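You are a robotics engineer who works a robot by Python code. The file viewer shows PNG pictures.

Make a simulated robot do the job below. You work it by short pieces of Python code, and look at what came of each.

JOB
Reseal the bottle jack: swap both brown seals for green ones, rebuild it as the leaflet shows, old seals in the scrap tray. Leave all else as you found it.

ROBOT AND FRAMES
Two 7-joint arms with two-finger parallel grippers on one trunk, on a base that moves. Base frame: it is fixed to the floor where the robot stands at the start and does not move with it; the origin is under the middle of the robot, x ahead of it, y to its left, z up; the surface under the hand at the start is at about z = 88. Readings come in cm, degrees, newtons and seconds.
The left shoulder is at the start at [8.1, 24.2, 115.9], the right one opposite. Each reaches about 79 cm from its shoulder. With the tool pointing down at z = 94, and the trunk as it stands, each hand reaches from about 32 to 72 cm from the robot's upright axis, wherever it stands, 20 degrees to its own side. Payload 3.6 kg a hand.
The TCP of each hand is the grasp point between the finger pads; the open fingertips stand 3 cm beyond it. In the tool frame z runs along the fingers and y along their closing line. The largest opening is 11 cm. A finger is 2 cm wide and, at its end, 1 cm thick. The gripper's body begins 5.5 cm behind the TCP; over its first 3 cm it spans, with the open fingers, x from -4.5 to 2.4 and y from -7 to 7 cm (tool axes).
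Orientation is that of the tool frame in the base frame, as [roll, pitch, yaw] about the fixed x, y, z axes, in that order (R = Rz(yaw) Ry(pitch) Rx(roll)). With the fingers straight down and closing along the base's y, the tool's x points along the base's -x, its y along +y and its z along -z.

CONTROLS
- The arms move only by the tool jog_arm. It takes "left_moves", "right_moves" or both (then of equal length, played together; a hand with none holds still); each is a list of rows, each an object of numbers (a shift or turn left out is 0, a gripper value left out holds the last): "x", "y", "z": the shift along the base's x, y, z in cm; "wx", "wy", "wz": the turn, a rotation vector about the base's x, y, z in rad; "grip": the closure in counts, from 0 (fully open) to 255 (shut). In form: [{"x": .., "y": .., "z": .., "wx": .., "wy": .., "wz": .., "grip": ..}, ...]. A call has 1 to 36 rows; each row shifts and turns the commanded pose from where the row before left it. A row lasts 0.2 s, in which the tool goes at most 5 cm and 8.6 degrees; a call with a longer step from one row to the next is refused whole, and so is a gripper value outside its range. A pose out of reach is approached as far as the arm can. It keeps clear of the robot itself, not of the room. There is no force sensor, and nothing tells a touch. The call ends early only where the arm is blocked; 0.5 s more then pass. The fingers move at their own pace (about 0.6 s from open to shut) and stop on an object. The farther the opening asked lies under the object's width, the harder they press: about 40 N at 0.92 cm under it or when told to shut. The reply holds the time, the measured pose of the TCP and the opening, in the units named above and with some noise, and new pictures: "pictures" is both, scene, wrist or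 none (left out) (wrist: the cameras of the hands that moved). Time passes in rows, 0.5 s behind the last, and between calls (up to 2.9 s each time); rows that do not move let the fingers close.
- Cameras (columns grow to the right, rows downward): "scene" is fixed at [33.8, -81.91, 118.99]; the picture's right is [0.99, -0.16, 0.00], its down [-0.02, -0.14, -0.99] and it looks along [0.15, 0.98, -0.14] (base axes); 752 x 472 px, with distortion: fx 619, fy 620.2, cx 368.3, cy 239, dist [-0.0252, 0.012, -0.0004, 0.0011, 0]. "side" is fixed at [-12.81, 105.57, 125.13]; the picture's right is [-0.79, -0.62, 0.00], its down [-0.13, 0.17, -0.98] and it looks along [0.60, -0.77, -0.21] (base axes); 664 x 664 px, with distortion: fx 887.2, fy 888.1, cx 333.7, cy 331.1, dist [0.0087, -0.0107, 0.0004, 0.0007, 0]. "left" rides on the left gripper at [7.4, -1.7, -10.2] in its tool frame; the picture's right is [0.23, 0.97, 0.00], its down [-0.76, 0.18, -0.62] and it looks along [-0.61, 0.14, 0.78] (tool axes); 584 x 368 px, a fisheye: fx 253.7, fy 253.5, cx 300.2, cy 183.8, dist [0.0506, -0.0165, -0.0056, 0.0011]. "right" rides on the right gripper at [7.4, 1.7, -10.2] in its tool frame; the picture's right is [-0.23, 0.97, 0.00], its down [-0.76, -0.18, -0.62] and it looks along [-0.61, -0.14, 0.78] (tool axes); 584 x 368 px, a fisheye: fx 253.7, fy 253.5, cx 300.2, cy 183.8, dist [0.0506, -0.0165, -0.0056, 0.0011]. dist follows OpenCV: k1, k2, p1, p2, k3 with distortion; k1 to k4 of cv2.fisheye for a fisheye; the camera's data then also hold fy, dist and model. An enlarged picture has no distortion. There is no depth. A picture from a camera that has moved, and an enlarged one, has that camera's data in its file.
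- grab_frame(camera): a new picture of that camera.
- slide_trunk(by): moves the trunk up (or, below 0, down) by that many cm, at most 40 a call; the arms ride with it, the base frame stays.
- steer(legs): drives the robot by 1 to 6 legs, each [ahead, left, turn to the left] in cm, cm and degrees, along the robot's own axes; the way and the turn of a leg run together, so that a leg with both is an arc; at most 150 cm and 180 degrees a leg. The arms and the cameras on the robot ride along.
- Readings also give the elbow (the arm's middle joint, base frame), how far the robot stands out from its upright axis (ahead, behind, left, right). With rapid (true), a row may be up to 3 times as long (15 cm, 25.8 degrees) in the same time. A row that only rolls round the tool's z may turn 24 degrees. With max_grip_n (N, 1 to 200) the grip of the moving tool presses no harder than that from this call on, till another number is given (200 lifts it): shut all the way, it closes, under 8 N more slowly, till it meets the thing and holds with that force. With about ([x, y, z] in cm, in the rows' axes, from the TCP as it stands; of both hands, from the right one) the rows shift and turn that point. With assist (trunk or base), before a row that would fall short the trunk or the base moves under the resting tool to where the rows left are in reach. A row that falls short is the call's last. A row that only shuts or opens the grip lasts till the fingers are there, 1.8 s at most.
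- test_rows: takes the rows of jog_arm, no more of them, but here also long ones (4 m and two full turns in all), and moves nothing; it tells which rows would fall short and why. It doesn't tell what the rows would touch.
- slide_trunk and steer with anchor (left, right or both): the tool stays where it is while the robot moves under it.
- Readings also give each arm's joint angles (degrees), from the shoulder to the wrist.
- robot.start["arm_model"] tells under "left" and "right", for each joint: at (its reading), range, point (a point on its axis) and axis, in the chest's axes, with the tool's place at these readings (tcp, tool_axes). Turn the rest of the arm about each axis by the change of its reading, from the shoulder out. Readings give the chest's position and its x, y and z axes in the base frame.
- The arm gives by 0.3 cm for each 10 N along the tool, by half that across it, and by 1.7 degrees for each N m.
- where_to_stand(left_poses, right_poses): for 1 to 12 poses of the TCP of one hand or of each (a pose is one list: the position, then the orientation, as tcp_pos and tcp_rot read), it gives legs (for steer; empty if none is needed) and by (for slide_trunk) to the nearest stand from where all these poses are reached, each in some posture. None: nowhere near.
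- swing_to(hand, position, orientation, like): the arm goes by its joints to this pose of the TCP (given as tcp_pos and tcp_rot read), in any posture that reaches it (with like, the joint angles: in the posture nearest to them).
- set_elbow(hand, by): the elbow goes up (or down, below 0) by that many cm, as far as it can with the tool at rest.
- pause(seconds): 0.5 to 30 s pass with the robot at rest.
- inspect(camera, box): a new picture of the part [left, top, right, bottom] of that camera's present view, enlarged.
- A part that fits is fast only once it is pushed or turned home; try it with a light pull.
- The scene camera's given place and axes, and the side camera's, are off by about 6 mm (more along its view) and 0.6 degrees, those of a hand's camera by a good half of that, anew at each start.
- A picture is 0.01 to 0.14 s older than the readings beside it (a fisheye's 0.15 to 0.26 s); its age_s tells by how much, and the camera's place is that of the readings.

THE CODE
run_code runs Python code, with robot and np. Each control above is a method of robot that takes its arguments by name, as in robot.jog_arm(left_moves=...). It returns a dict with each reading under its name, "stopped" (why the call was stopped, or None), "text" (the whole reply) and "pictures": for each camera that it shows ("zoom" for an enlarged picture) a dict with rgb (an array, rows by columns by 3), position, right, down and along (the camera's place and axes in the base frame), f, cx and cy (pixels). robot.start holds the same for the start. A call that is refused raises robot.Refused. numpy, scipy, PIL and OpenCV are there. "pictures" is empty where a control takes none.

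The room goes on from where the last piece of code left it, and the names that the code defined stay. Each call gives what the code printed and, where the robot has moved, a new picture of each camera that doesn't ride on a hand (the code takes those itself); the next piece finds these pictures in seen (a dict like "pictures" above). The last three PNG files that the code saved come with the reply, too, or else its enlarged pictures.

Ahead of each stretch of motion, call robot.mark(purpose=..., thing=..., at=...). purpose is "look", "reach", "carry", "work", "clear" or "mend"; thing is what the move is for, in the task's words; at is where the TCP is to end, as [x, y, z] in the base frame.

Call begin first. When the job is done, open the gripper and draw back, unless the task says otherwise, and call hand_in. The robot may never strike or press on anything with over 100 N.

Request:
begin()

```text
The code runs in /workdir/runs/start0.
t: 0.0
left_tcp_pos: [36.33, 38.34, 107.4]
left_tcp_rot: [180.0, 0.0, -179.9]
left_grip_width: 10.98
left_joint angles: [80.6, 81.5, -47.4, 124.3, 158.6, -144.3, 101.2]
left_elbow: [15.16, 54.8, 115.56]
right_tcp_pos: [52.66, -35.53, 113.5]
right_tcp_rot: [180.0, 0.0, -179.9]
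right_grip_width: 11.0
right_joint angles: [116.3, 53.0, -83.8, 83.1, -138.0, 142.7, 156.1]
right_elbow: [28.56, -47.24, 122.25]
trunk travel left (down, up): [-27.5, 48.8]
robot x, y, heading: [0.03, -0.06, -0.2]
stands out: [58.0, 27.3, 61.7, 54.0]
chest position: [6.27, -0.07, 116.2]
chest axes: [[0.9852, 0.0, -0.1713], [0.0, 1.0, 0.0], [0.1713, 0.0, 0.9852]]
at 0 s; pictures: scene, side
```

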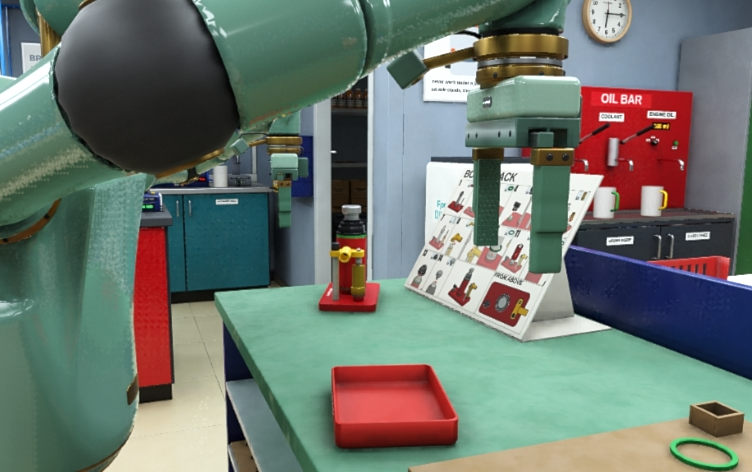

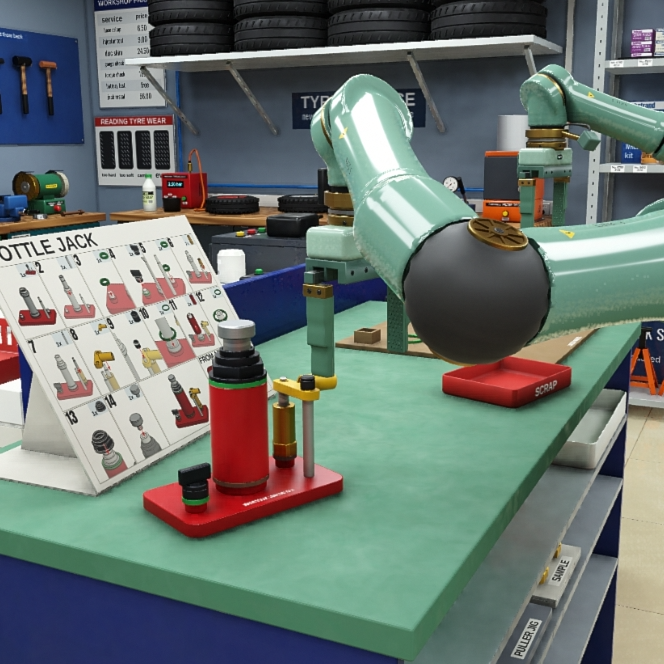

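```python
from PIL import Image
import cv2, json
def save(p,name):
    Image.fromarray(np.asarray(p['rgb']).astype(np.uint8)).save(name)
print(robot.start.keys())
print(robot.start['arm_model'])
r=robot.inspect(camera='side',box=[0,215,250,500]); print(r.keys()); print({k:(v if k!='rgb' else v.shape) for k,v in r['pictures']['zoom'].items()})
save(r['pictures']['zoom'],'a.png')
r=robot.grab_frame(camera='left'); save(r['pictures']['left'],'l.png'); print({k:(v if k!='rgb' else v.shape) for k,v in r['pictures']['left'].items()})
r=robot.grab_frame(camera='right'); save(r['pictures']['right'],'r.png')
```

```text
dict_keys(['stopped', 'text', 't', 'left_tcp_pos', 'left_tcp_rot', 'left_grip_width', 'left_joint angles', 'left_elbow', 'right_tcp_pos', 'right_tcp_rot', 'right_grip_width', 'right_joint angles', 'right_elbow', 'trunk travel left (down, up)', 'robot x, y, heading', 'stands out', 'chest position', 'chest axes', 'pictures', 'arm_model'])
{'left': {'at': [80.65, 81.45, -47.35, 124.3, 158.65, -144.27, 101.17], 'range': [[-66.0, 170.0], [-23.0, 147.0], [-147.0, 147.0], [2.0, 144.0], [-164.0, 164.0], [-164.0, 164.0], [-172.0, 172.0]], 'point': [[1.94, 17.36, 0.02], [1.94, 24.17, 0.02], [3.31, 33.42, -0.21], [8.93, 54.7, 0.87], [16.18, 50.94, 6.04], [27.95, 38.25, 15.21], [28.89, 38.25, 9.79]], 'axis': [[0.0, -1.0, 0.0], [0.162, 0.0, 0.9868], [-0.1467, -0.9889, 0.0241], [0.5419, -0.1007, -0.8344], [-0.601, 0.6476, -0.4685], [-0.9229, 0.167, 0.3471], [-0.1715, 0.0, 0.9852]], 'slides': [False, False, False, False, False, False, False], 'tcp': [31.21, 38.25, -3.51], 'tool_axes': [[-0.9852, -0.0009, -0.1715], [-0.0009, 1.0, -0.0001], [0.1715, 0.0, -0.9852]]}, 'right': {'at': [116.33, 52.98, -83.84, 83.07, -138.02, 142.72, 156.06], 'range': [[-66.0, 170.0], [-23.0, 147.0],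 [-147.0, 147.0], [2.0, 144.0], [-164.0, 164.0], [-164.0, 164.0], [-172.0, 172.0]], 'point': [[1.94, -17.37, 0.02], [1.94, -24.17, 0.02], [6.99, -31.65, 2.52], [20.71, -47.34, 9.67], [28.71, -45.27, 14.68], [42.88, -35.52, 24.04], [43.82, -35.52, 18.62]], 'axis': [[0.0, -1.0, 0.0], [0.4439, 0.0, -0.8961], [0.5396, -0.7984, 0.2673], [-0.5182, -0.0647, 0.8528], [0.7239, 0.4979, 0.4776], [0.4318, 0.7916, -0.4324], [0.1712, 0.0003, -0.9852]], 'slides': [False, False, False, False, False, False, False], 'tcp': [46.14, -35.52, 5.32], 'tool_axes': [[-0.9852, 0.0, -0.1712], [-0.0001, 1.0, 0.0003], [0.1712, 0.0003, -0.9852]]}}
dict_keys(['stopped', 'text', '2.33 times; it has an f, cx and cy of its own', 'pictures'])
{'position': array([-12.81, 105.57, 125.13]), 'right': array([-0.7883, -0.6153,  0.    ]), 'down': array([-0.1308,  0.1676, -0.9771]), 'along': array([ 0.6013, -0.7702, -0.2126]), 'f': 2069.6, 'cx': 783.3, 'cy': 270.5, 'age_s': 0.064, 'rgb': (664, 664, 3)}
{'position': array([ 28.97,  36.61, 117.51]), 'right': array([-2.288e-01,  9.734e-01,  9.000e-04]), 'down': array([0.7616, 0.1784, 0.623 ]), 'along': array([ 0.6062,  0.1432, -0.7823]), 'f': 253.7, 'cx': 300.2, 'cy': 183.8, 'fy': 253.5, 'dist': array([ 0.0506, -0.0165, -0.0056,  0.0011]), 'model': 'fisheye', 'age_s': 0.184, 'rgb': (368, 584, 3)}
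at 0 s; pictures: a.png, l.png, r.png
```

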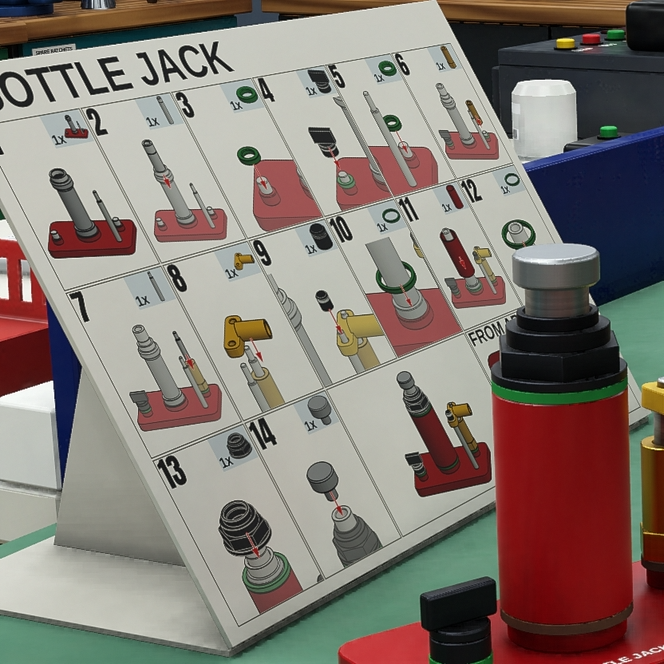

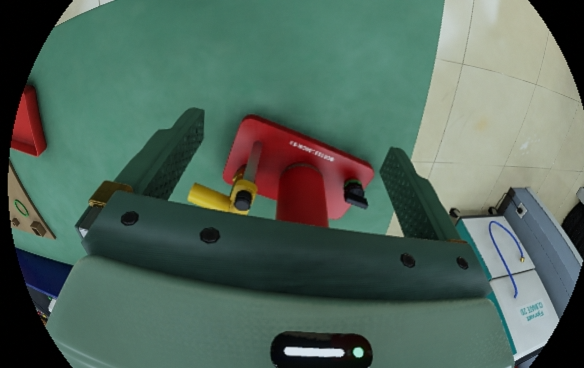

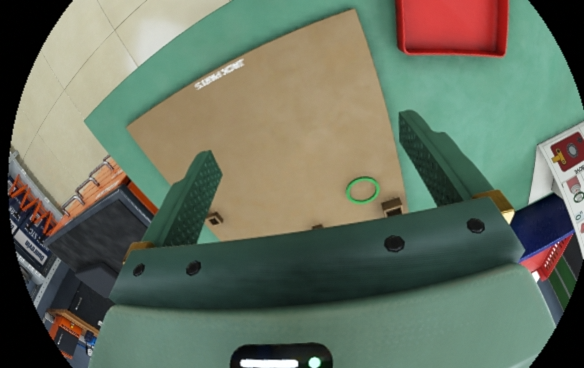

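```python
def zoom(cam,box,name=None):
    r=robot.inspect(camera=cam,box=[int(b) for b in box]); p=r['pictures']['zoom']
    if name: save(p,name)
    return p
zoom('side',[0,240,112,352],'a.png');zoom('side',[100,225,212,337],'b.png');zoom('side',[20,310,132,422],'c.png')
```

```text
at 0 s; pictures: a.png, b.png, c.png
```

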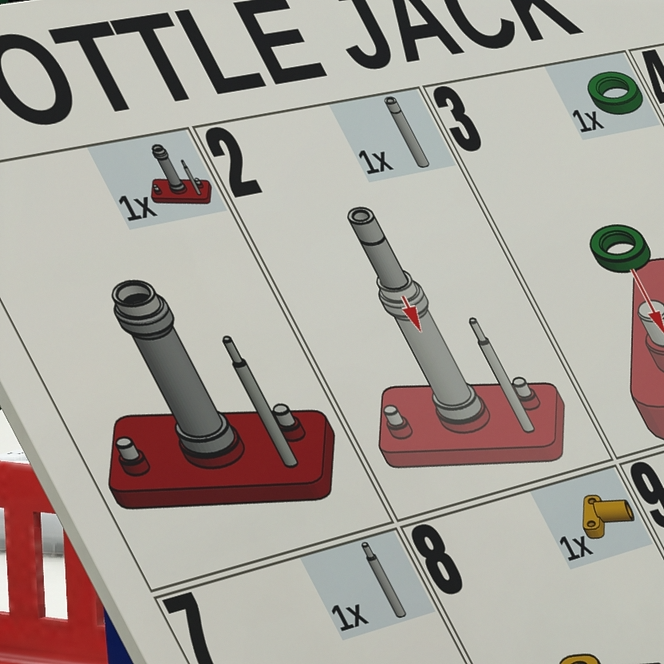

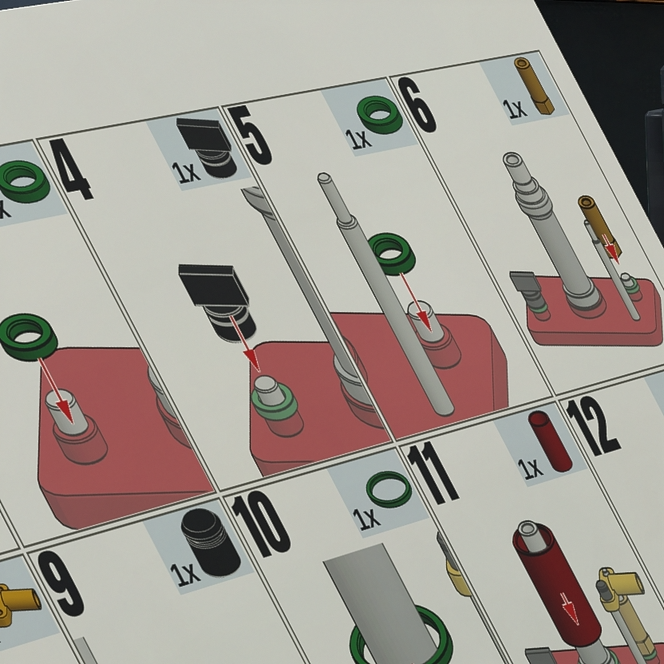

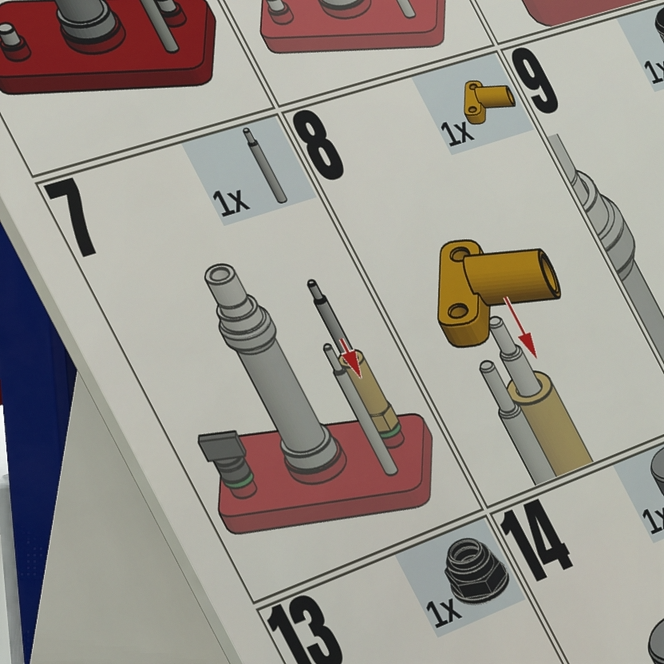

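```python
zoom('side',[110,290,222,402],'a.png');zoom('side',[60,370,215,490],'b.png');zoom('side',[135,310,365,540],'c.png')
```

```text
at 0 s; pictures: a.png, b.png, c.png
```

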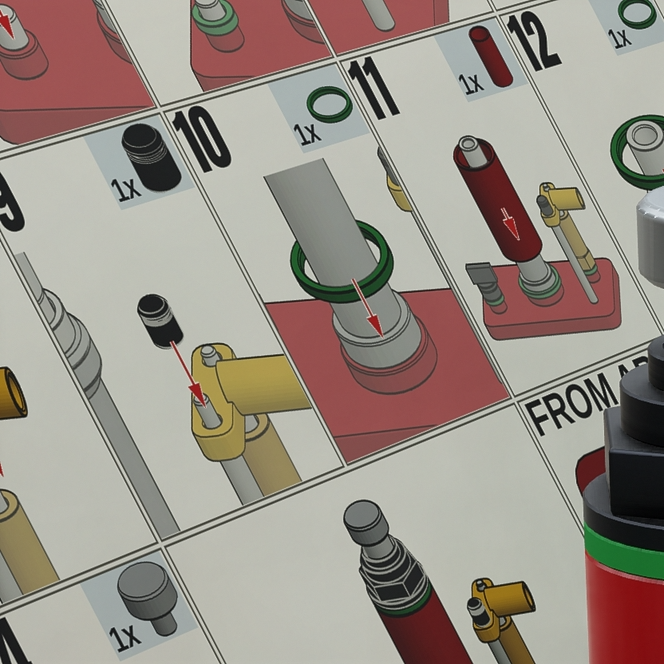

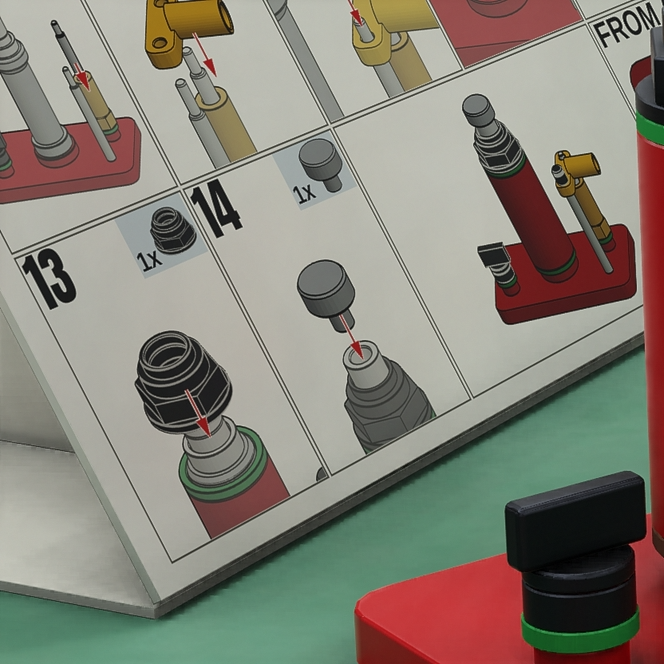

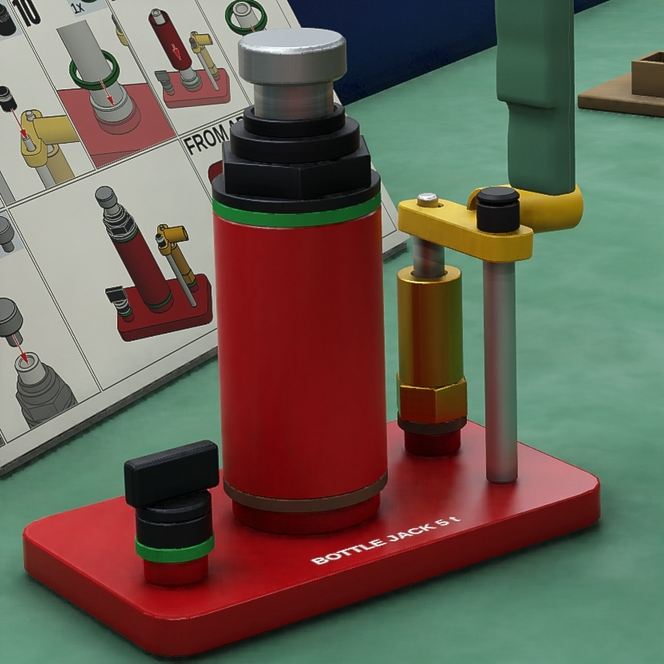

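```python
zoom('scene',[290,195,420,320],'a.png');zoom('scene',[400,160,610,345],'b.png');zoom('side',[325,295,605,420],'c.png')
```

```text
at 0 s; pictures: a.png, b.png, c.png
```

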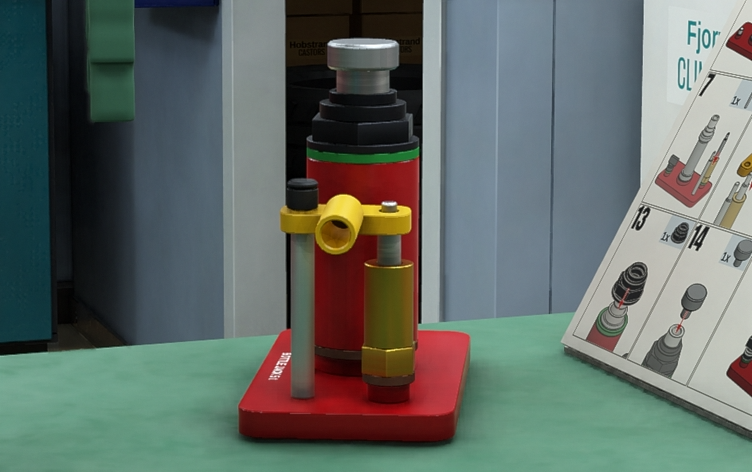

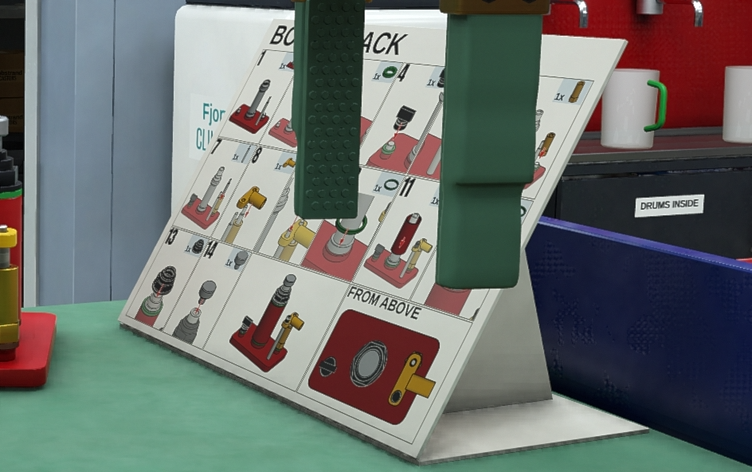

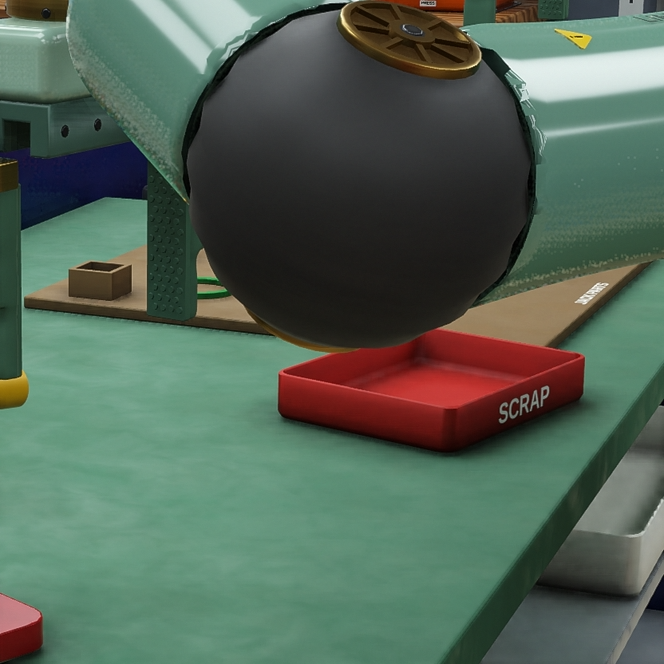

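```python
p=zoom('right',[180,120,430,260],'a.png');print({k:(v if k!='rgb' else v.shape) for k,v in p.items()})
zoom('left',[180,100,390,240],'b.png');zoom('left',[0,70,110,270],'c.png')
```

```text
{'position': array([ 45.25, -33.72, 123.62]), 'right': array([0.2266, 0.9739, 0.0012]), 'down': array([ 0.7603, -0.1776,  0.6248]), 'along': array([ 0.6088, -0.1406, -0.7807]), 'f': 534.7, 'cx': 278.9, 'cy': 276.6, 'age_s': 0.223, 'rgb': (584, 584, 3)}
at 0 s; pictures: a.png, b.png, c.png
```

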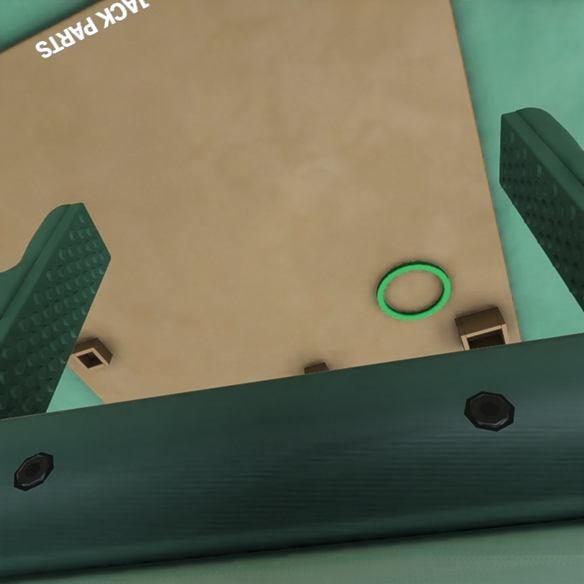

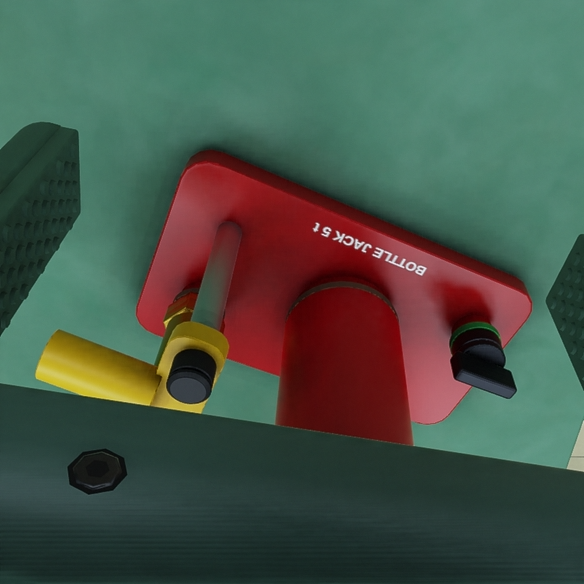

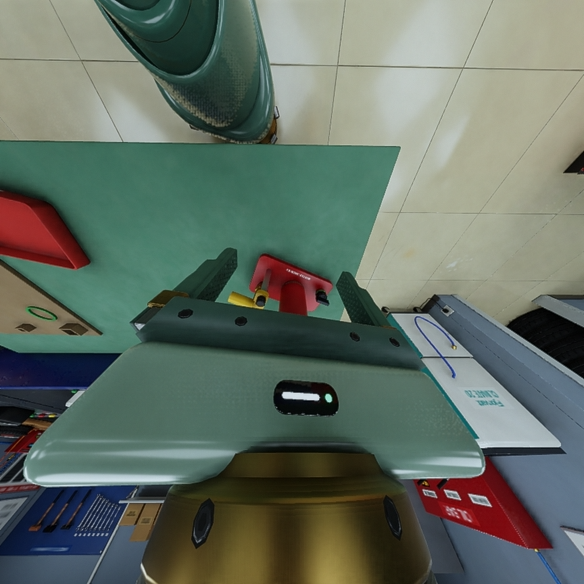

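```python
zoom('scene',[470,265,545,340],'a.png');zoom('scene',[640,390,752,472],'b.png');zoom('right',[500,100,584,260],'c.png')
```

```text
at 0 s; pictures: a.png, b.png, c.png
```

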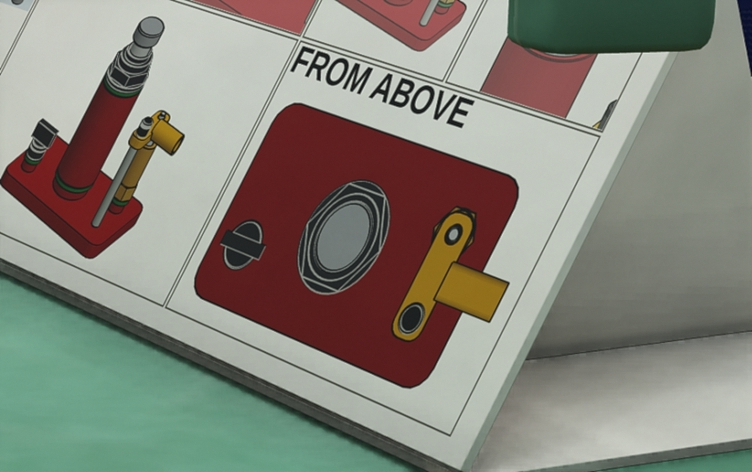

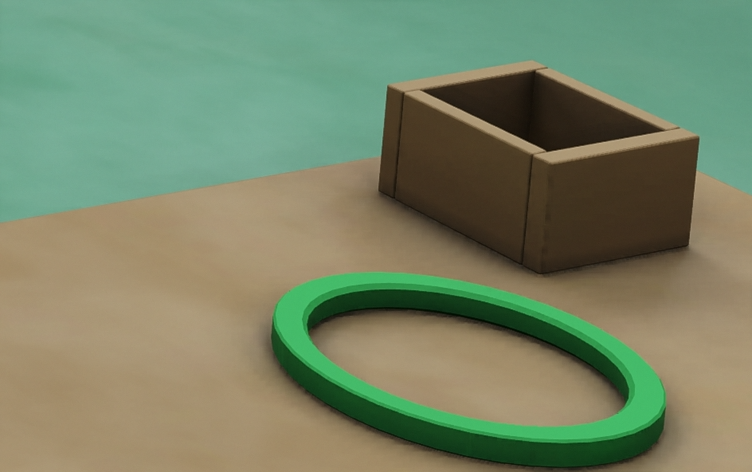

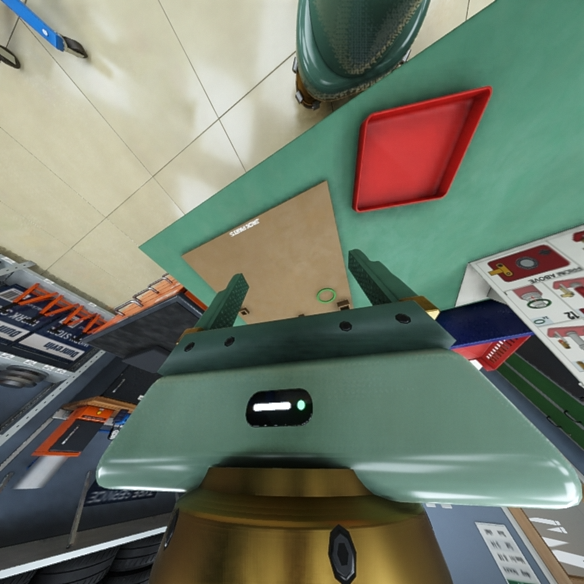

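```python
from scipy.spatial.transform import Rotation as Rot
from scipy.optimize import least_squares
def camR(p):
    R=np.array([p['right'],p['down'],p['along']],float).T
    u,s,vt=np.linalg.svd(R); return u@vt
def ray(p,uv):
    u,v=uv; f=p['f']; fy=p.get('fy',f)
    K=np.array([[f,0,p['cx']],[0,fy,p['cy']],[0,0,1.]])
    if 'dist' in p and p.get('model')=='fisheye':
        xd=(u-p['cx'])/f; yd=(v-p['cy'])/fy; td=np.hypot(xd,yd); k=p['dist']; t=td
        for i in range(30): t=td/(1+k[0]*t**2+k[1]*t**4+k[2]*t**6+k[3]*t**8)
        d=np.array([np.sin(t)*xd/td,np.sin(t)*yd/td,np.cos(t)])
    elif 'dist' in p:
        q=cv2.undistortPoints(np.array([[[u,v]]],float),K,np.array(p['dist'],float))[0,0]; d=np.array([q[0],q[1],1])
    else: d=np.array([(u-p['cx'])/f,(v-p['cy'])/fy,1])
    d=camR(p)@d; return np.array(p['position'],float),d/np.linalg.norm(d)
def proj(p,X):
    X=np.atleast_2d(np.array(X,float)); c=(X-np.array(p['position']))@camR(p); f=p['f']; fy=p.get('fy',f)
    if 'dist' in p and p.get('model')=='fisheye':
        r=np.hypot(c[:,0],c[:,1])+1e-12; t=np.arctan2(r,c[:,2]); k=p['dist']; td=t*(1+k[0]*t**2+k[1]*t**4+k[2]*t**6+k[3]*t**8)
        x=td*c[:,0]/r; y=td*c[:,1]/r
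    else:
        x=c[:,0]/c[:,2]; y=c[:,1]/c[:,2]
        if 'dist' in p:
            k1,k2,p1,p2,k3=p['dist']; r2=x*x+y*y; s=1+k1*r2+k2*r2**2+k3*r2**3
            x,y=x*s+2*p1*x*y+p2*(r2+2*x*x), y*s+p1*(r2+2*y*y)+2*p2*x*y
    return np.stack([f*x+p['cx'],fy*y+p['cy']],1)
def onz(p,uv,z):
    o,d=ray(p,uv); return o+d*(z-o[2])/d[2]
def tri(*obs):
    A=np.zeros((3,3));b=np.zeros(3);L=[]
    for p,uv in obs:
        o,d=ray(p,uv); M=np.eye(3)-np.outer(d,d); A+=M;b+=M@o;L.append((o,M))
    X=np.linalg.solve(A,b); return X,[round(float(np.linalg.norm(M@(X-o))),2) for o,M in L]
np.set_printoptions(precision=2,suppress=True,linewidth=150)
S0=robot.start['pictures']['scene']; D0=robot.start['pictures']['side']
print({k:(v if k!='rgb' else v.shape) for k,v in S0.items()})
L0=robot.grab_frame(camera='left')['pictures']['left']; R0=robot.grab_frame(camera='right')['pictures']['right']
zs=zoom('scene',[290,195,420,320]); zd=zoom('side',[135,310,365,540]); zl=zoom('left',[180,100,390,240]); zr=zoom('right',[180,120,430,260])
print('saddle top',tri((zs,(363,42)),(zd,(292,38))))
print('cap top',tri((zs,(302,182)),(zd,(497,193))),tri((zs,(302,182)),(zd,(497,193)),(zl,(188,384))))
print('plunger top',tri((zs,(389,203)),(zd,(427,197))))
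print('post foot',tri((zs,(302,396)),(zd,(501,478))))
zs2=zoom('scene',[640,390,752,472])
print('ring',tri((zs2,(468,358)),(zr,(414,291))))
for z in (88,):
  print('tray',[onz(S0,uv,z+2.5) for uv in [(331,367),(431,365),(459,421),(335,427)]])
  print('board',[onz(R0,uv,z+.5) for uv in [(356,9),(127,126),(362,188),(392,207),(317,228),(213,218)]])
  print('table',[onz(D0,uv,z) for uv in [(415,632),(0,528),(385,303)]],onz(S0,(214,293),z),onz(R0,(84,120),z))
  print('leaflet',[onz(S0,uv,z) for uv in [(404,287),(522,341),(611,329)]],[onz(D0,uv,z) for uv in [(98,495)]])
```

```text
{'position': array([ 33.8 , -81.91, 118.99]), 'right': array([ 0.99, -0.16,  0.  ]), 'down': array([-0.02, -0.14, -0.99]), 'along': array([ 0.15,  0.98, -0.14]), 'f': 619.0, 'cx': 368.3, 'cy': 239.0, 'fy': 620.2, 'dist': array([-0.03,  0.01, -0.  ,  0.  ,  0.  ]), 'model': 'radial', 'age_s': 0.079, 'rgb': (472, 752, 3)}
saddle top (array([ 49.66,  41.95, 107.25]), [0.56, 0.56])
cap top (array([ 45.63,  35.62, 100.8 ]), [0.48, 0.48]) (array([ 45.66,  35.2 , 100.74]), [0.57, 0.47, 0.24])
plunger top (array([49.96, 34.6 , 99.74]), [0.52, 0.52])
post foot (array([45.5 , 35.71, 89.66]), [0.44, 0.44])
ring (array([ 76.67, -29.11,  88.65]), [0.02, 0.02])
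tray [array([41.16, -3.15, 90.5 ]), array([54.49, -4.45, 90.5 ]), array([ 53.01, -21.82,  90.5 ]), array([ 39.82, -21.21,  90.5 ])]
board [array([ 46.51, -26.69,  88.5 ]), array([ 53.41, -66.22,  88.5 ]), array([ 76.17, -29.26,  88.5 ]), array([ 82.61, -23.51,  88.5 ]), array([ 84.94, -39.31,  88.5 ]), array([ 77.38, -59.75,  88.5 ])]
table [array([20.34, 52.95, 88.  ]), array([62.38, 62.13, 88.  ]), array([101.6 , -60.19,  88.  ])] [20.9  54.36 88.  ] [ 48.87 -76.13  88.  ]
leaflet [array([63.42, 53.88, 88.  ]), array([73.99, 11.13, 88.  ]), array([92.15, 15.14, 88.  ])] [array([61.54, 51.13, 88.  ])]
at 0 s; pictures: 024_zoom.png, 025_zoom.png, 026_zoom.png
```

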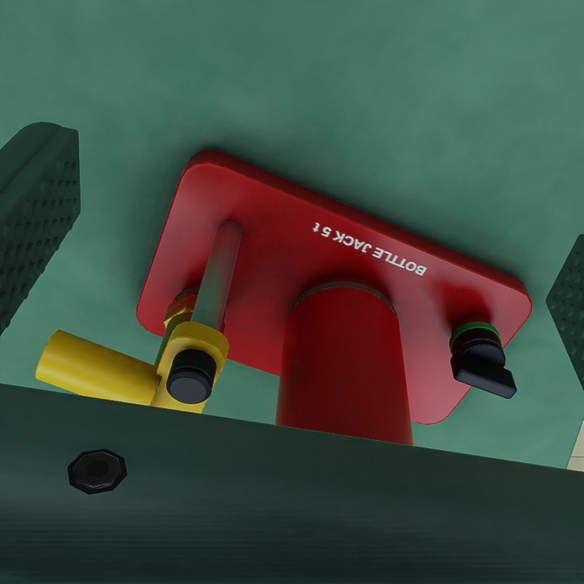

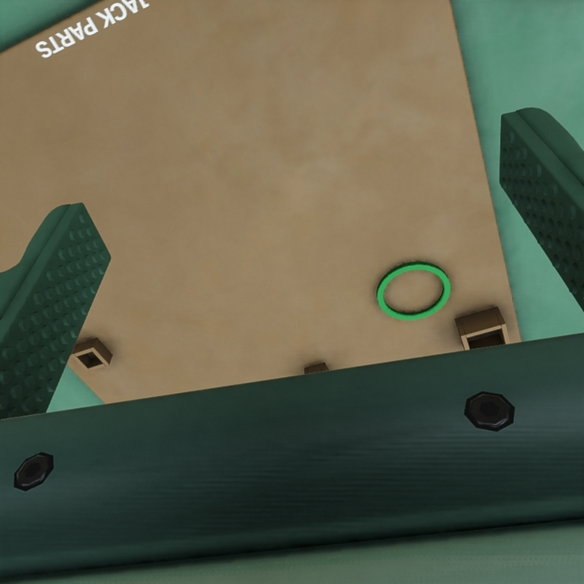

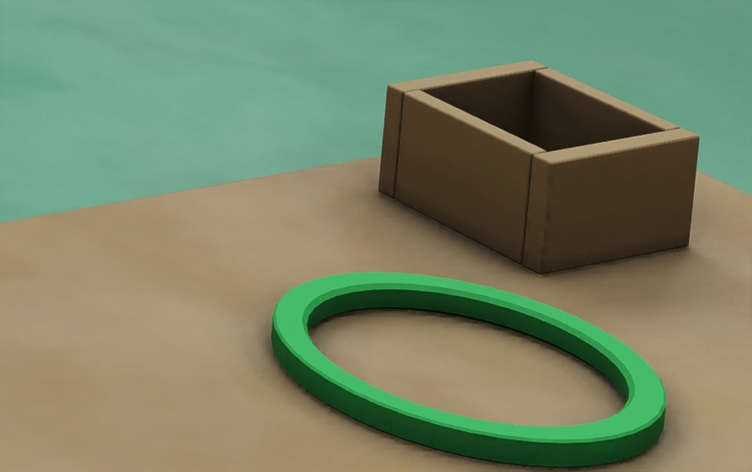

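```python
p=zoom('left',[10,170,62,245],'a.png');print({k:(v if k!='rgb' else v.shape) for k,v in p.items()})
zoom('side',[325,295,437,365],'b.png');zoom('side',[500,295,612,385],'c.png')
```

```text
{'position': array([ 28.97,  36.61, 117.51]), 'right': array([-0.23,  0.97,  0.  ]), 'down': array([0.76, 0.18, 0.62]), 'along': array([ 0.61,  0.14, -0.78]), 'f': 260.6, 'cx': 558.8, 'cy': 24.9, 'age_s': 0.184, 'rgb': (584, 584, 3)}
at 0 s; pictures: a.png, b.png, c.png
```

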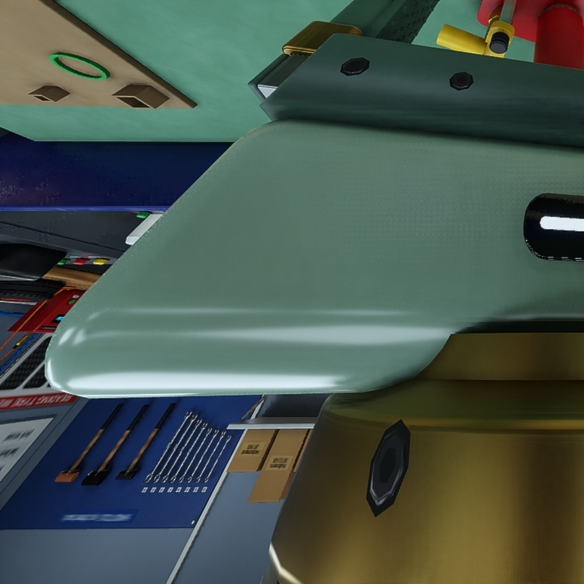

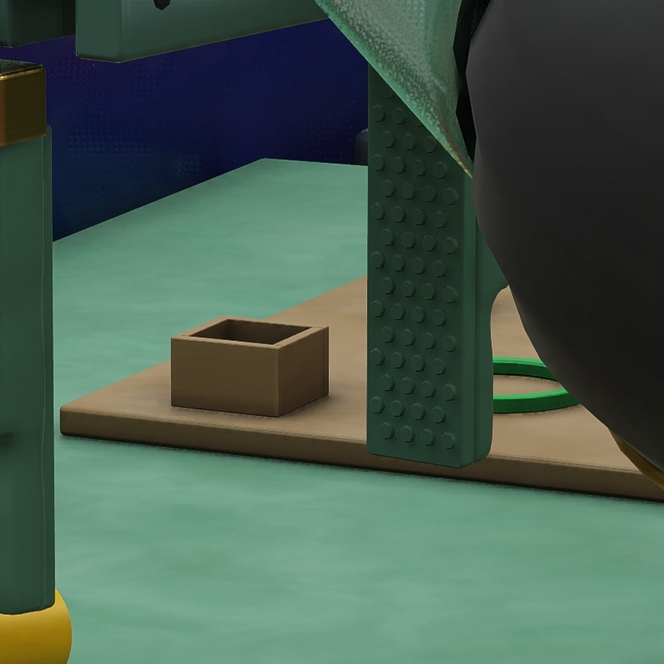

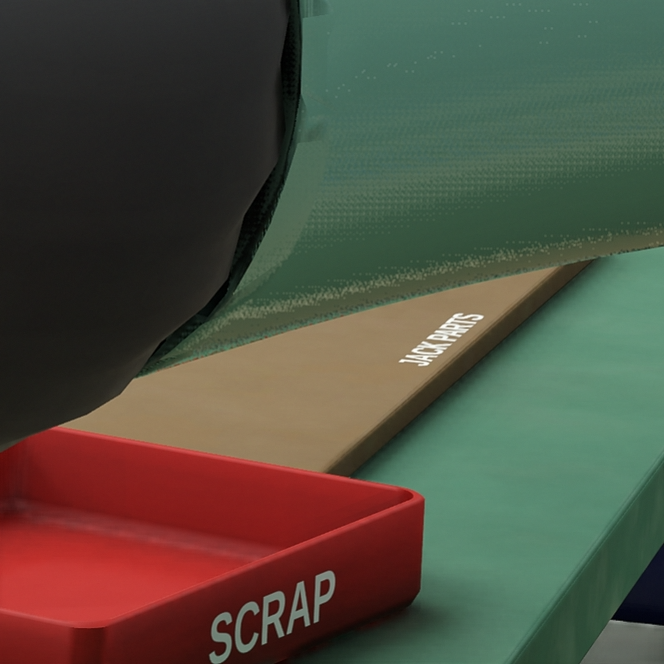

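```python
Z={}
Z['d_top']=zoom('side',[182,310,292,420],'a.png');Z['d_pump']=zoom('side',[245,365,355,490],'b.png');Z['d_bot']=zoom('side',[170,435,280,545],'c.png')
for k in Z: print(k,Z[k]['f'],Z[k]['cx'],Z[k]['cy'])
```

```text
d_top 5357.8 915.9 127.4
d_pump 4720.1 511.2 -180.1
d_bot 5353.8 987.8 -625.4
at 0 s; pictures: a.png, b.png, c.png
```

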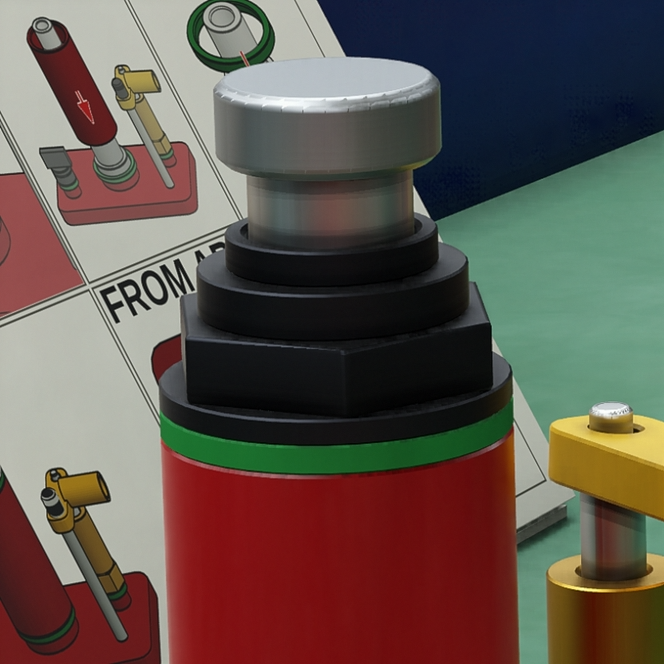

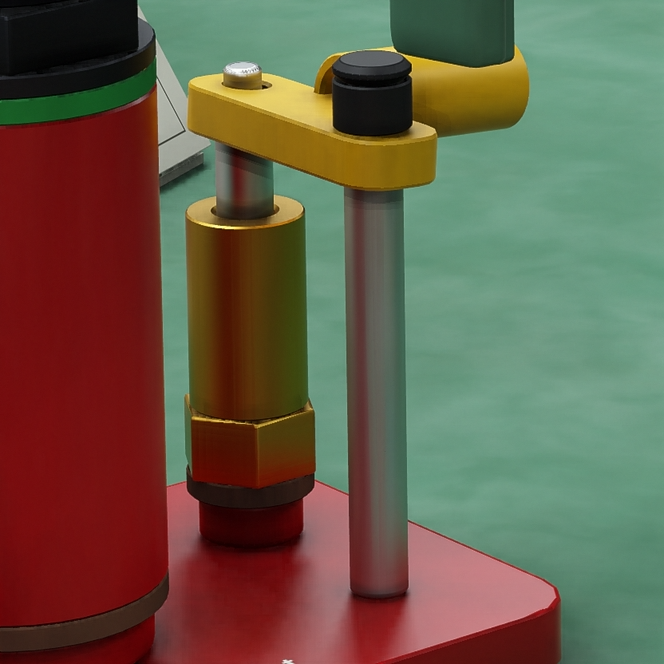

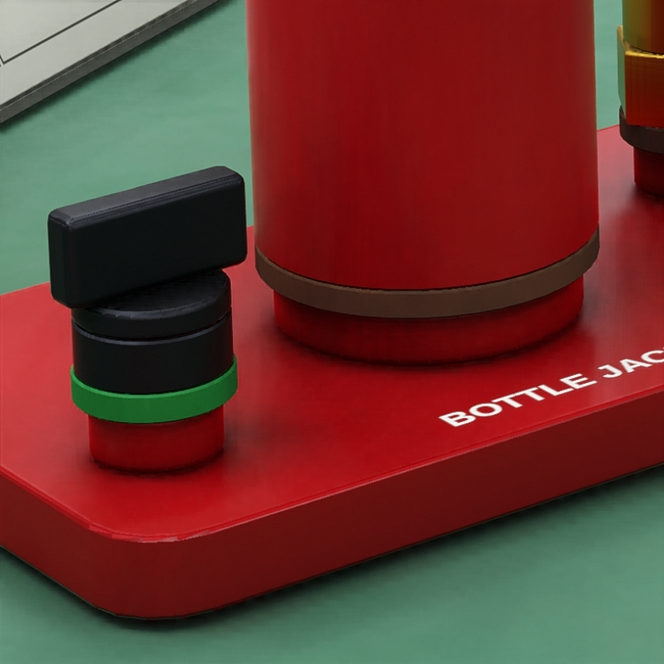

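```python
Z['s_top']=zoom('scene',[315,200,390,255],'a.png');Z['s_mid']=zoom('scene',[315,235,390,290],'b.png');Z['s_bot']=zoom('scene',[312,262,387,317],'c.png')
for k in Z: print(k,Z[k]['f'],Z[k]['cx'],Z[k]['cy'])
```

```text
d_top 5357.8 915.9 127.4
d_pump 4720.1 511.2 -180.1
d_bot 5353.8 987.8 -625.4
s_top 5316.1 511.8 334.6
s_mid 5308.1 511.6 34.5
s_bot 5308.1 537.7 -196.8
at 0 s; pictures: a.png, b.png, c.png
```

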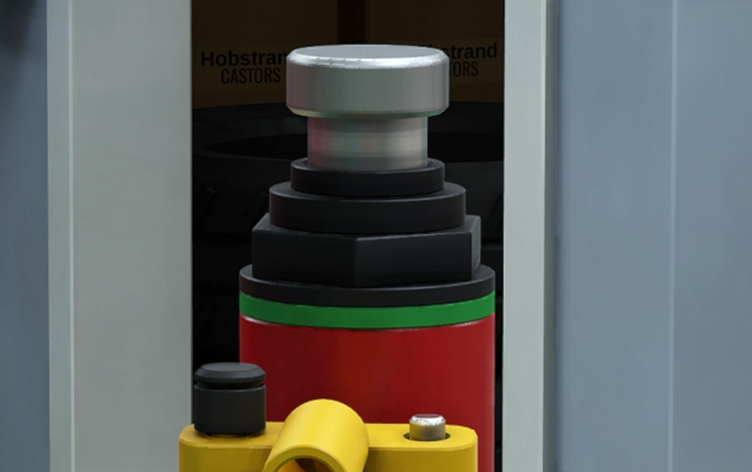

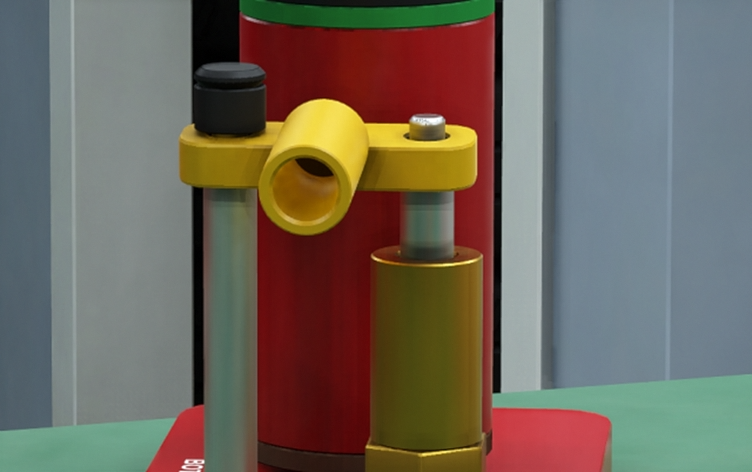

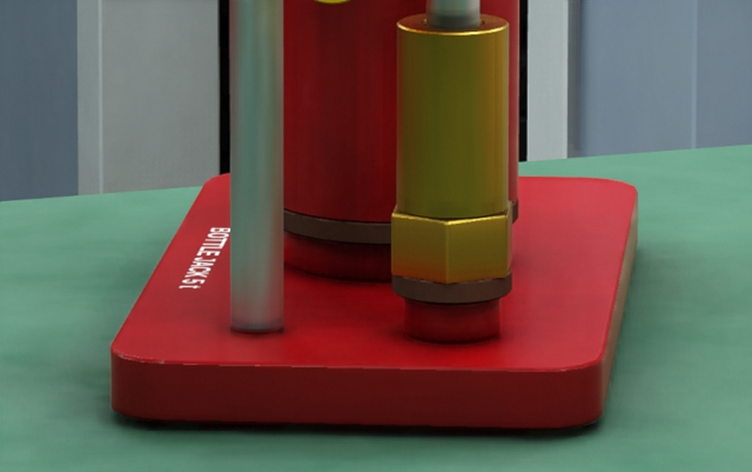

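```python
from PIL import ImageDraw
def Rm(rot): return Rot.from_euler('xyz',rot,degrees=True).as_matrix()
def fingerpts(pos,rot,w):
    R=Rm(rot); P={}
    for s in (1,-1):
        for sx in (1,-1):
            P[(s,sx,'in')]=np.array(pos)+R@np.array([sx*1,s*w/2,3]); P[(s,sx,'out')]=np.array(pos)+R@np.array([sx*1,s*(w/2+1),3])
    return P
def grid(p,name,pts=None,step=50,circ=None,scale=1):
    im=Image.fromarray(np.asarray(p['rgb']).astype(np.uint8))
    if scale!=1: im=im.resize((int(im.width*scale),int(im.height*scale)),Image.BICUBIC)
    d=ImageDraw.Draw(im)
    if pts is not None:
        for X in pts:
            u,v=(proj(p,X)[0]+.5)*scale-.5; d.line([u-4,v,u+4,v],fill=(255,0,255)); d.line([u,v-4,u,v+4],fill=(255,0,255))
    im.save(name)
st=robot.start
fl=fingerpts(st['left_tcp_pos'],st['left_tcp_rot'],11); fr=fingerpts(st['right_tcp_pos'],st['right_tcp_rot'],11)
Z['d_lf']=zoom('side',[300,275,420,395]); grid(Z['d_lf'],'a.png',fl.values())
Z['s_lf']=zoom('scene',[245,170,345,235]); grid(Z['s_lf'],'b.png',fl.values())
Z['s_rf']=zoom('scene',[455,200,585,282]); grid(Z['s_rf'],'c.png',fr.values())
for k in fl: print(k,proj(Z['d_lf'],fl[k])[0],proj(Z['s_lf'],fl[k])[0],proj(Z['s_rf'],fr[k])[0])
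```

```text
(1, 1, 'in') [189.42 529.53] [262.19 384.7 ] [125.98 271.53]
(1, 1, 'out') [151.84 541.92] [261.6 380.6] [105.   261.72]
(1, -1, 'in') [ 95.01 510.72] [334.49 383.39] [250.27 268.37]
(1, -1, 'out') [ 57.09 522.75] [333.35 379.31] [227.23 258.68]
(-1, 1, 'in') [559.96 407.36] [269.24 434.37] [418.48 408.16]
(-1, 1, 'out') [590.18 397.39] [269.95 439.35] [452.34 423.98]
(-1, -1, 'in') [469.48 391.93] [348.3 432.8] [570.93 403.28]
(-1, -1, 'out') [500.07 382.23] [349.68 437.75] [607.99 418.87]
at 0 s; pictures: a.png, b.png, c.png
```

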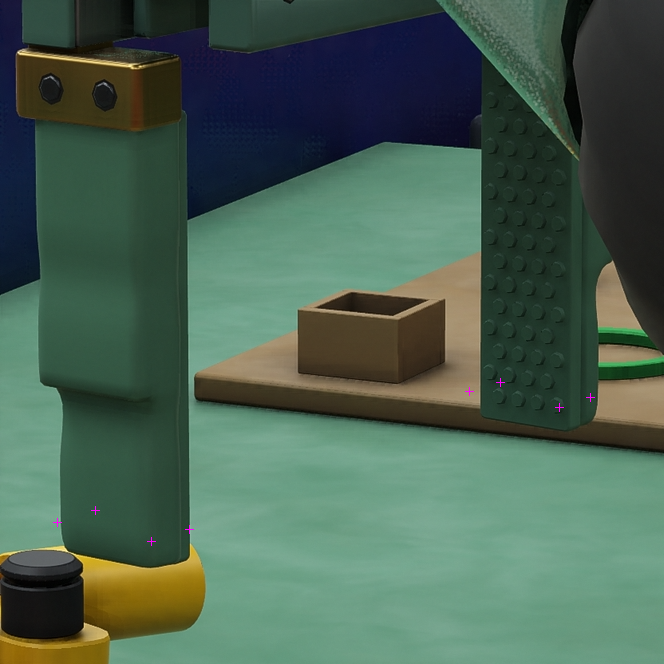

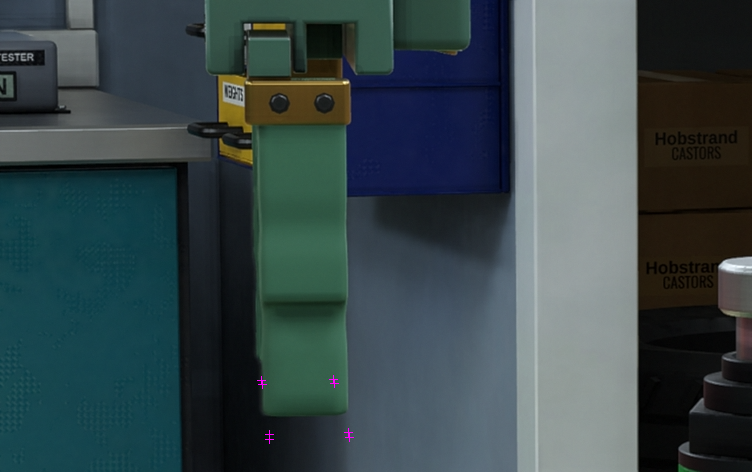

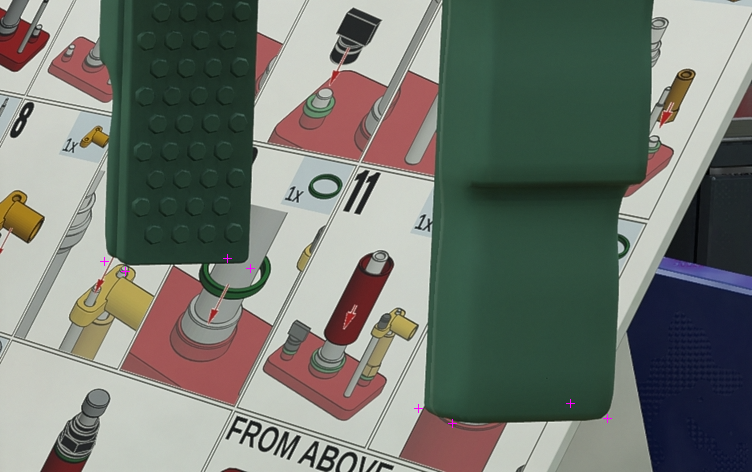

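```python
Z['s_pk']=zs2
CAL={'s':np.zeros(6),'d':np.zeros(6)}
def which(p):
    pos=np.array(p['position'])
    if np.linalg.norm(pos-S0['position'])<.5: return 's'
    if np.linalg.norm(pos-D0['position'])<.5: return 'd'
def cor(p,c=None):
    if c is None: c=CAL[which(p)]
    q=dict(p); R=Rot.from_rotvec(c[3:]).as_matrix()@camR(p)
    q['position']=np.array(p['position'])+c[:3]; q['right'],q['down'],q['along']=R.T; return q
known=[(Z['d_lf'],(481,419),fl[(-1,-1,'in')],4),(Z['d_lf'],(570,433),fl[(-1,1,'in')],5),(Z['d_lf'],(598,423),fl[(-1,1,'out')],5),
(Z['d_lf'],(190,559),fl[(1,1,'in')],4),(Z['d_lf'],(59,552),fl[(1,-1,'out')],5),
(Z['s_lf'],(264,417),fl[(-1,1,'out')],4),(Z['s_lf'],(346,415),fl[(-1,-1,'out')],4),
(Z['s_rf'],(123,266),fr[(1,1,'in')],6),(Z['s_rf'],(249,263),fr[(1,-1,'in')],6),(Z['s_rf'],(424,409),fr[(-1,1,'in')],8),(Z['s_rf'],(611,419),fr[(-1,-1,'out')],8)]
free={'saddle':[(Z['d_top'],(327.5,78)),(Z['s_top'],(368,51))],
'plunger':[(Z['d_pump'],(242,68)),(Z['s_mid'],(427.5,118))],
'cap':[(Z['d_pump'],(372,59)),(Z['s_mid'],(230.5,68))],
'postfoot':[(Z['d_pump'],(379.5,588)),(Z['s_bot'],(257.5,326.6))],
'pumpfoot':[(Z['d_pump'],(252,528)),(Z['s_bot'],(452.5,331.6))],
'mainfoot':[(Z['d_bot'],(429,306)),(Z['s_bot'],(393.5,252))],
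'pk1':[(Z['d_lf'],(399,320)),(zs2,(388,85))],'pk2':[(Z['d_lf'],(299,309)),(zs2,(536,60))],'pk3':[(Z['d_lf'],(337,289)),(zs2,(700,135))],'pk4':[(Z['d_lf'],(446,297)),(zs2,(538,157))]}
def calib():
    names=list(free); X0=np.concatenate([np.zeros(12)]+[tri(*free[n])[0] for n in names])
    def res(x):
        c={'s':x[:6],'d':x[6:12]}; P={n:x[12+3*i:15+3*i] for i,n in enumerate(names)}; r=[]
        for k in c: r+=list(c[k][:3]/.6)+list(c[k][3:]/np.radians(.5))
        for p,uv,X,s in known: r+=list((proj(cor(p,c[which(p)]),X)[0]-uv)/s)
        for n in names:
            for p,uv in free[n]: r+=list((proj(cor(p,c[which(p)]),P[n])[0]-uv)/(5 if n=='mainfoot' else 2))
        for a,b in (('saddle','mainfoot'),('plunger','pumpfoot'),('cap','postfoot')): r+=list((P[a][:2]-P[b][:2])/.04)
        for a,b in (('postfoot','pumpfoot'),('postfoot','mainfoot'),('pk1','pk2'),('pk1','pk3'),('pk1','pk4')): r.append((P[a][2]-P[b][2])/.04)
        r.append((P['pk1'][2]-P['postfoot'][2]-1.3)/.5)
        return np.array(r)
    s=least_squares(res,X0,x_scale='jac'); CAL['s']=s.x[:6]; CAL['d']=s.x[6:12]
    print(s.cost,s.fun.round(1)); print(CAL['s'][:3],np.degrees(CAL['s'][3:]),CAL['d'][:3],np.degrees(CAL['d'][3:]))
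    P={n:s.x[12+3*i:15+3*i] for i,n in enumerate(names)}
    for n in P: print(n,P[n])
    return P
P=calib()
```

```text
6.983122678087228 [ 0.2  0.7  0.2 -0.8 -0.5  0.1 -0.3 -0.7  0.6  0.3 -0.7  0.5 -1.1 -0.3 -0.6  0.  -0.1 -0.   1.   0.2  0.5  0.3  0.2 -0.3 -0.3 -0.1  0.4 -0.1  0.3
  0.  -0.6 -0.1 -0.1  0.1 -0.2 -0.3 -0.2  0.4  0.3 -0.2  0.2  0.2  0.1  0.1 -0.  -0.2 -0.1 -0.1  0.1  0.  -0.1  0.5  0.1 -0.5  0.  -0.2 -0.1  0.5
 -0.1 -0.4 -0.1  0.2 -0.4 -0.5 -0.2  0.6  0.7  0.2  0.3 -1.1 -0.2  0.8 -0.   0.4 -0.  -0.1  0.   0.3  0.1  0.   0.  -0.1 -0.3  1.  -0.8  0.3]
[0.13 0.39 0.13] [-0.39 -0.24  0.03] [-0.17 -0.43  0.33] [ 0.16 -0.34  0.25]
saddle [ 49.85  41.65 107.21]
plunger [50.25 34.17 99.73]
cap [ 45.93  35.11 100.81]
postfoot [45.92 35.11 89.58]
pumpfoot [50.25 34.16 89.58]
mainfoot [49.86 41.66 89.58]
pk1 [ 79.38 -23.03  91.02]
pk2 [ 83.05 -22.42  91.03]
pk3 [ 83.88 -25.78  90.98]
pk4 [ 79.92 -26.46  91.05]
at 0 s; pictures: none, as the robot has not moved
```

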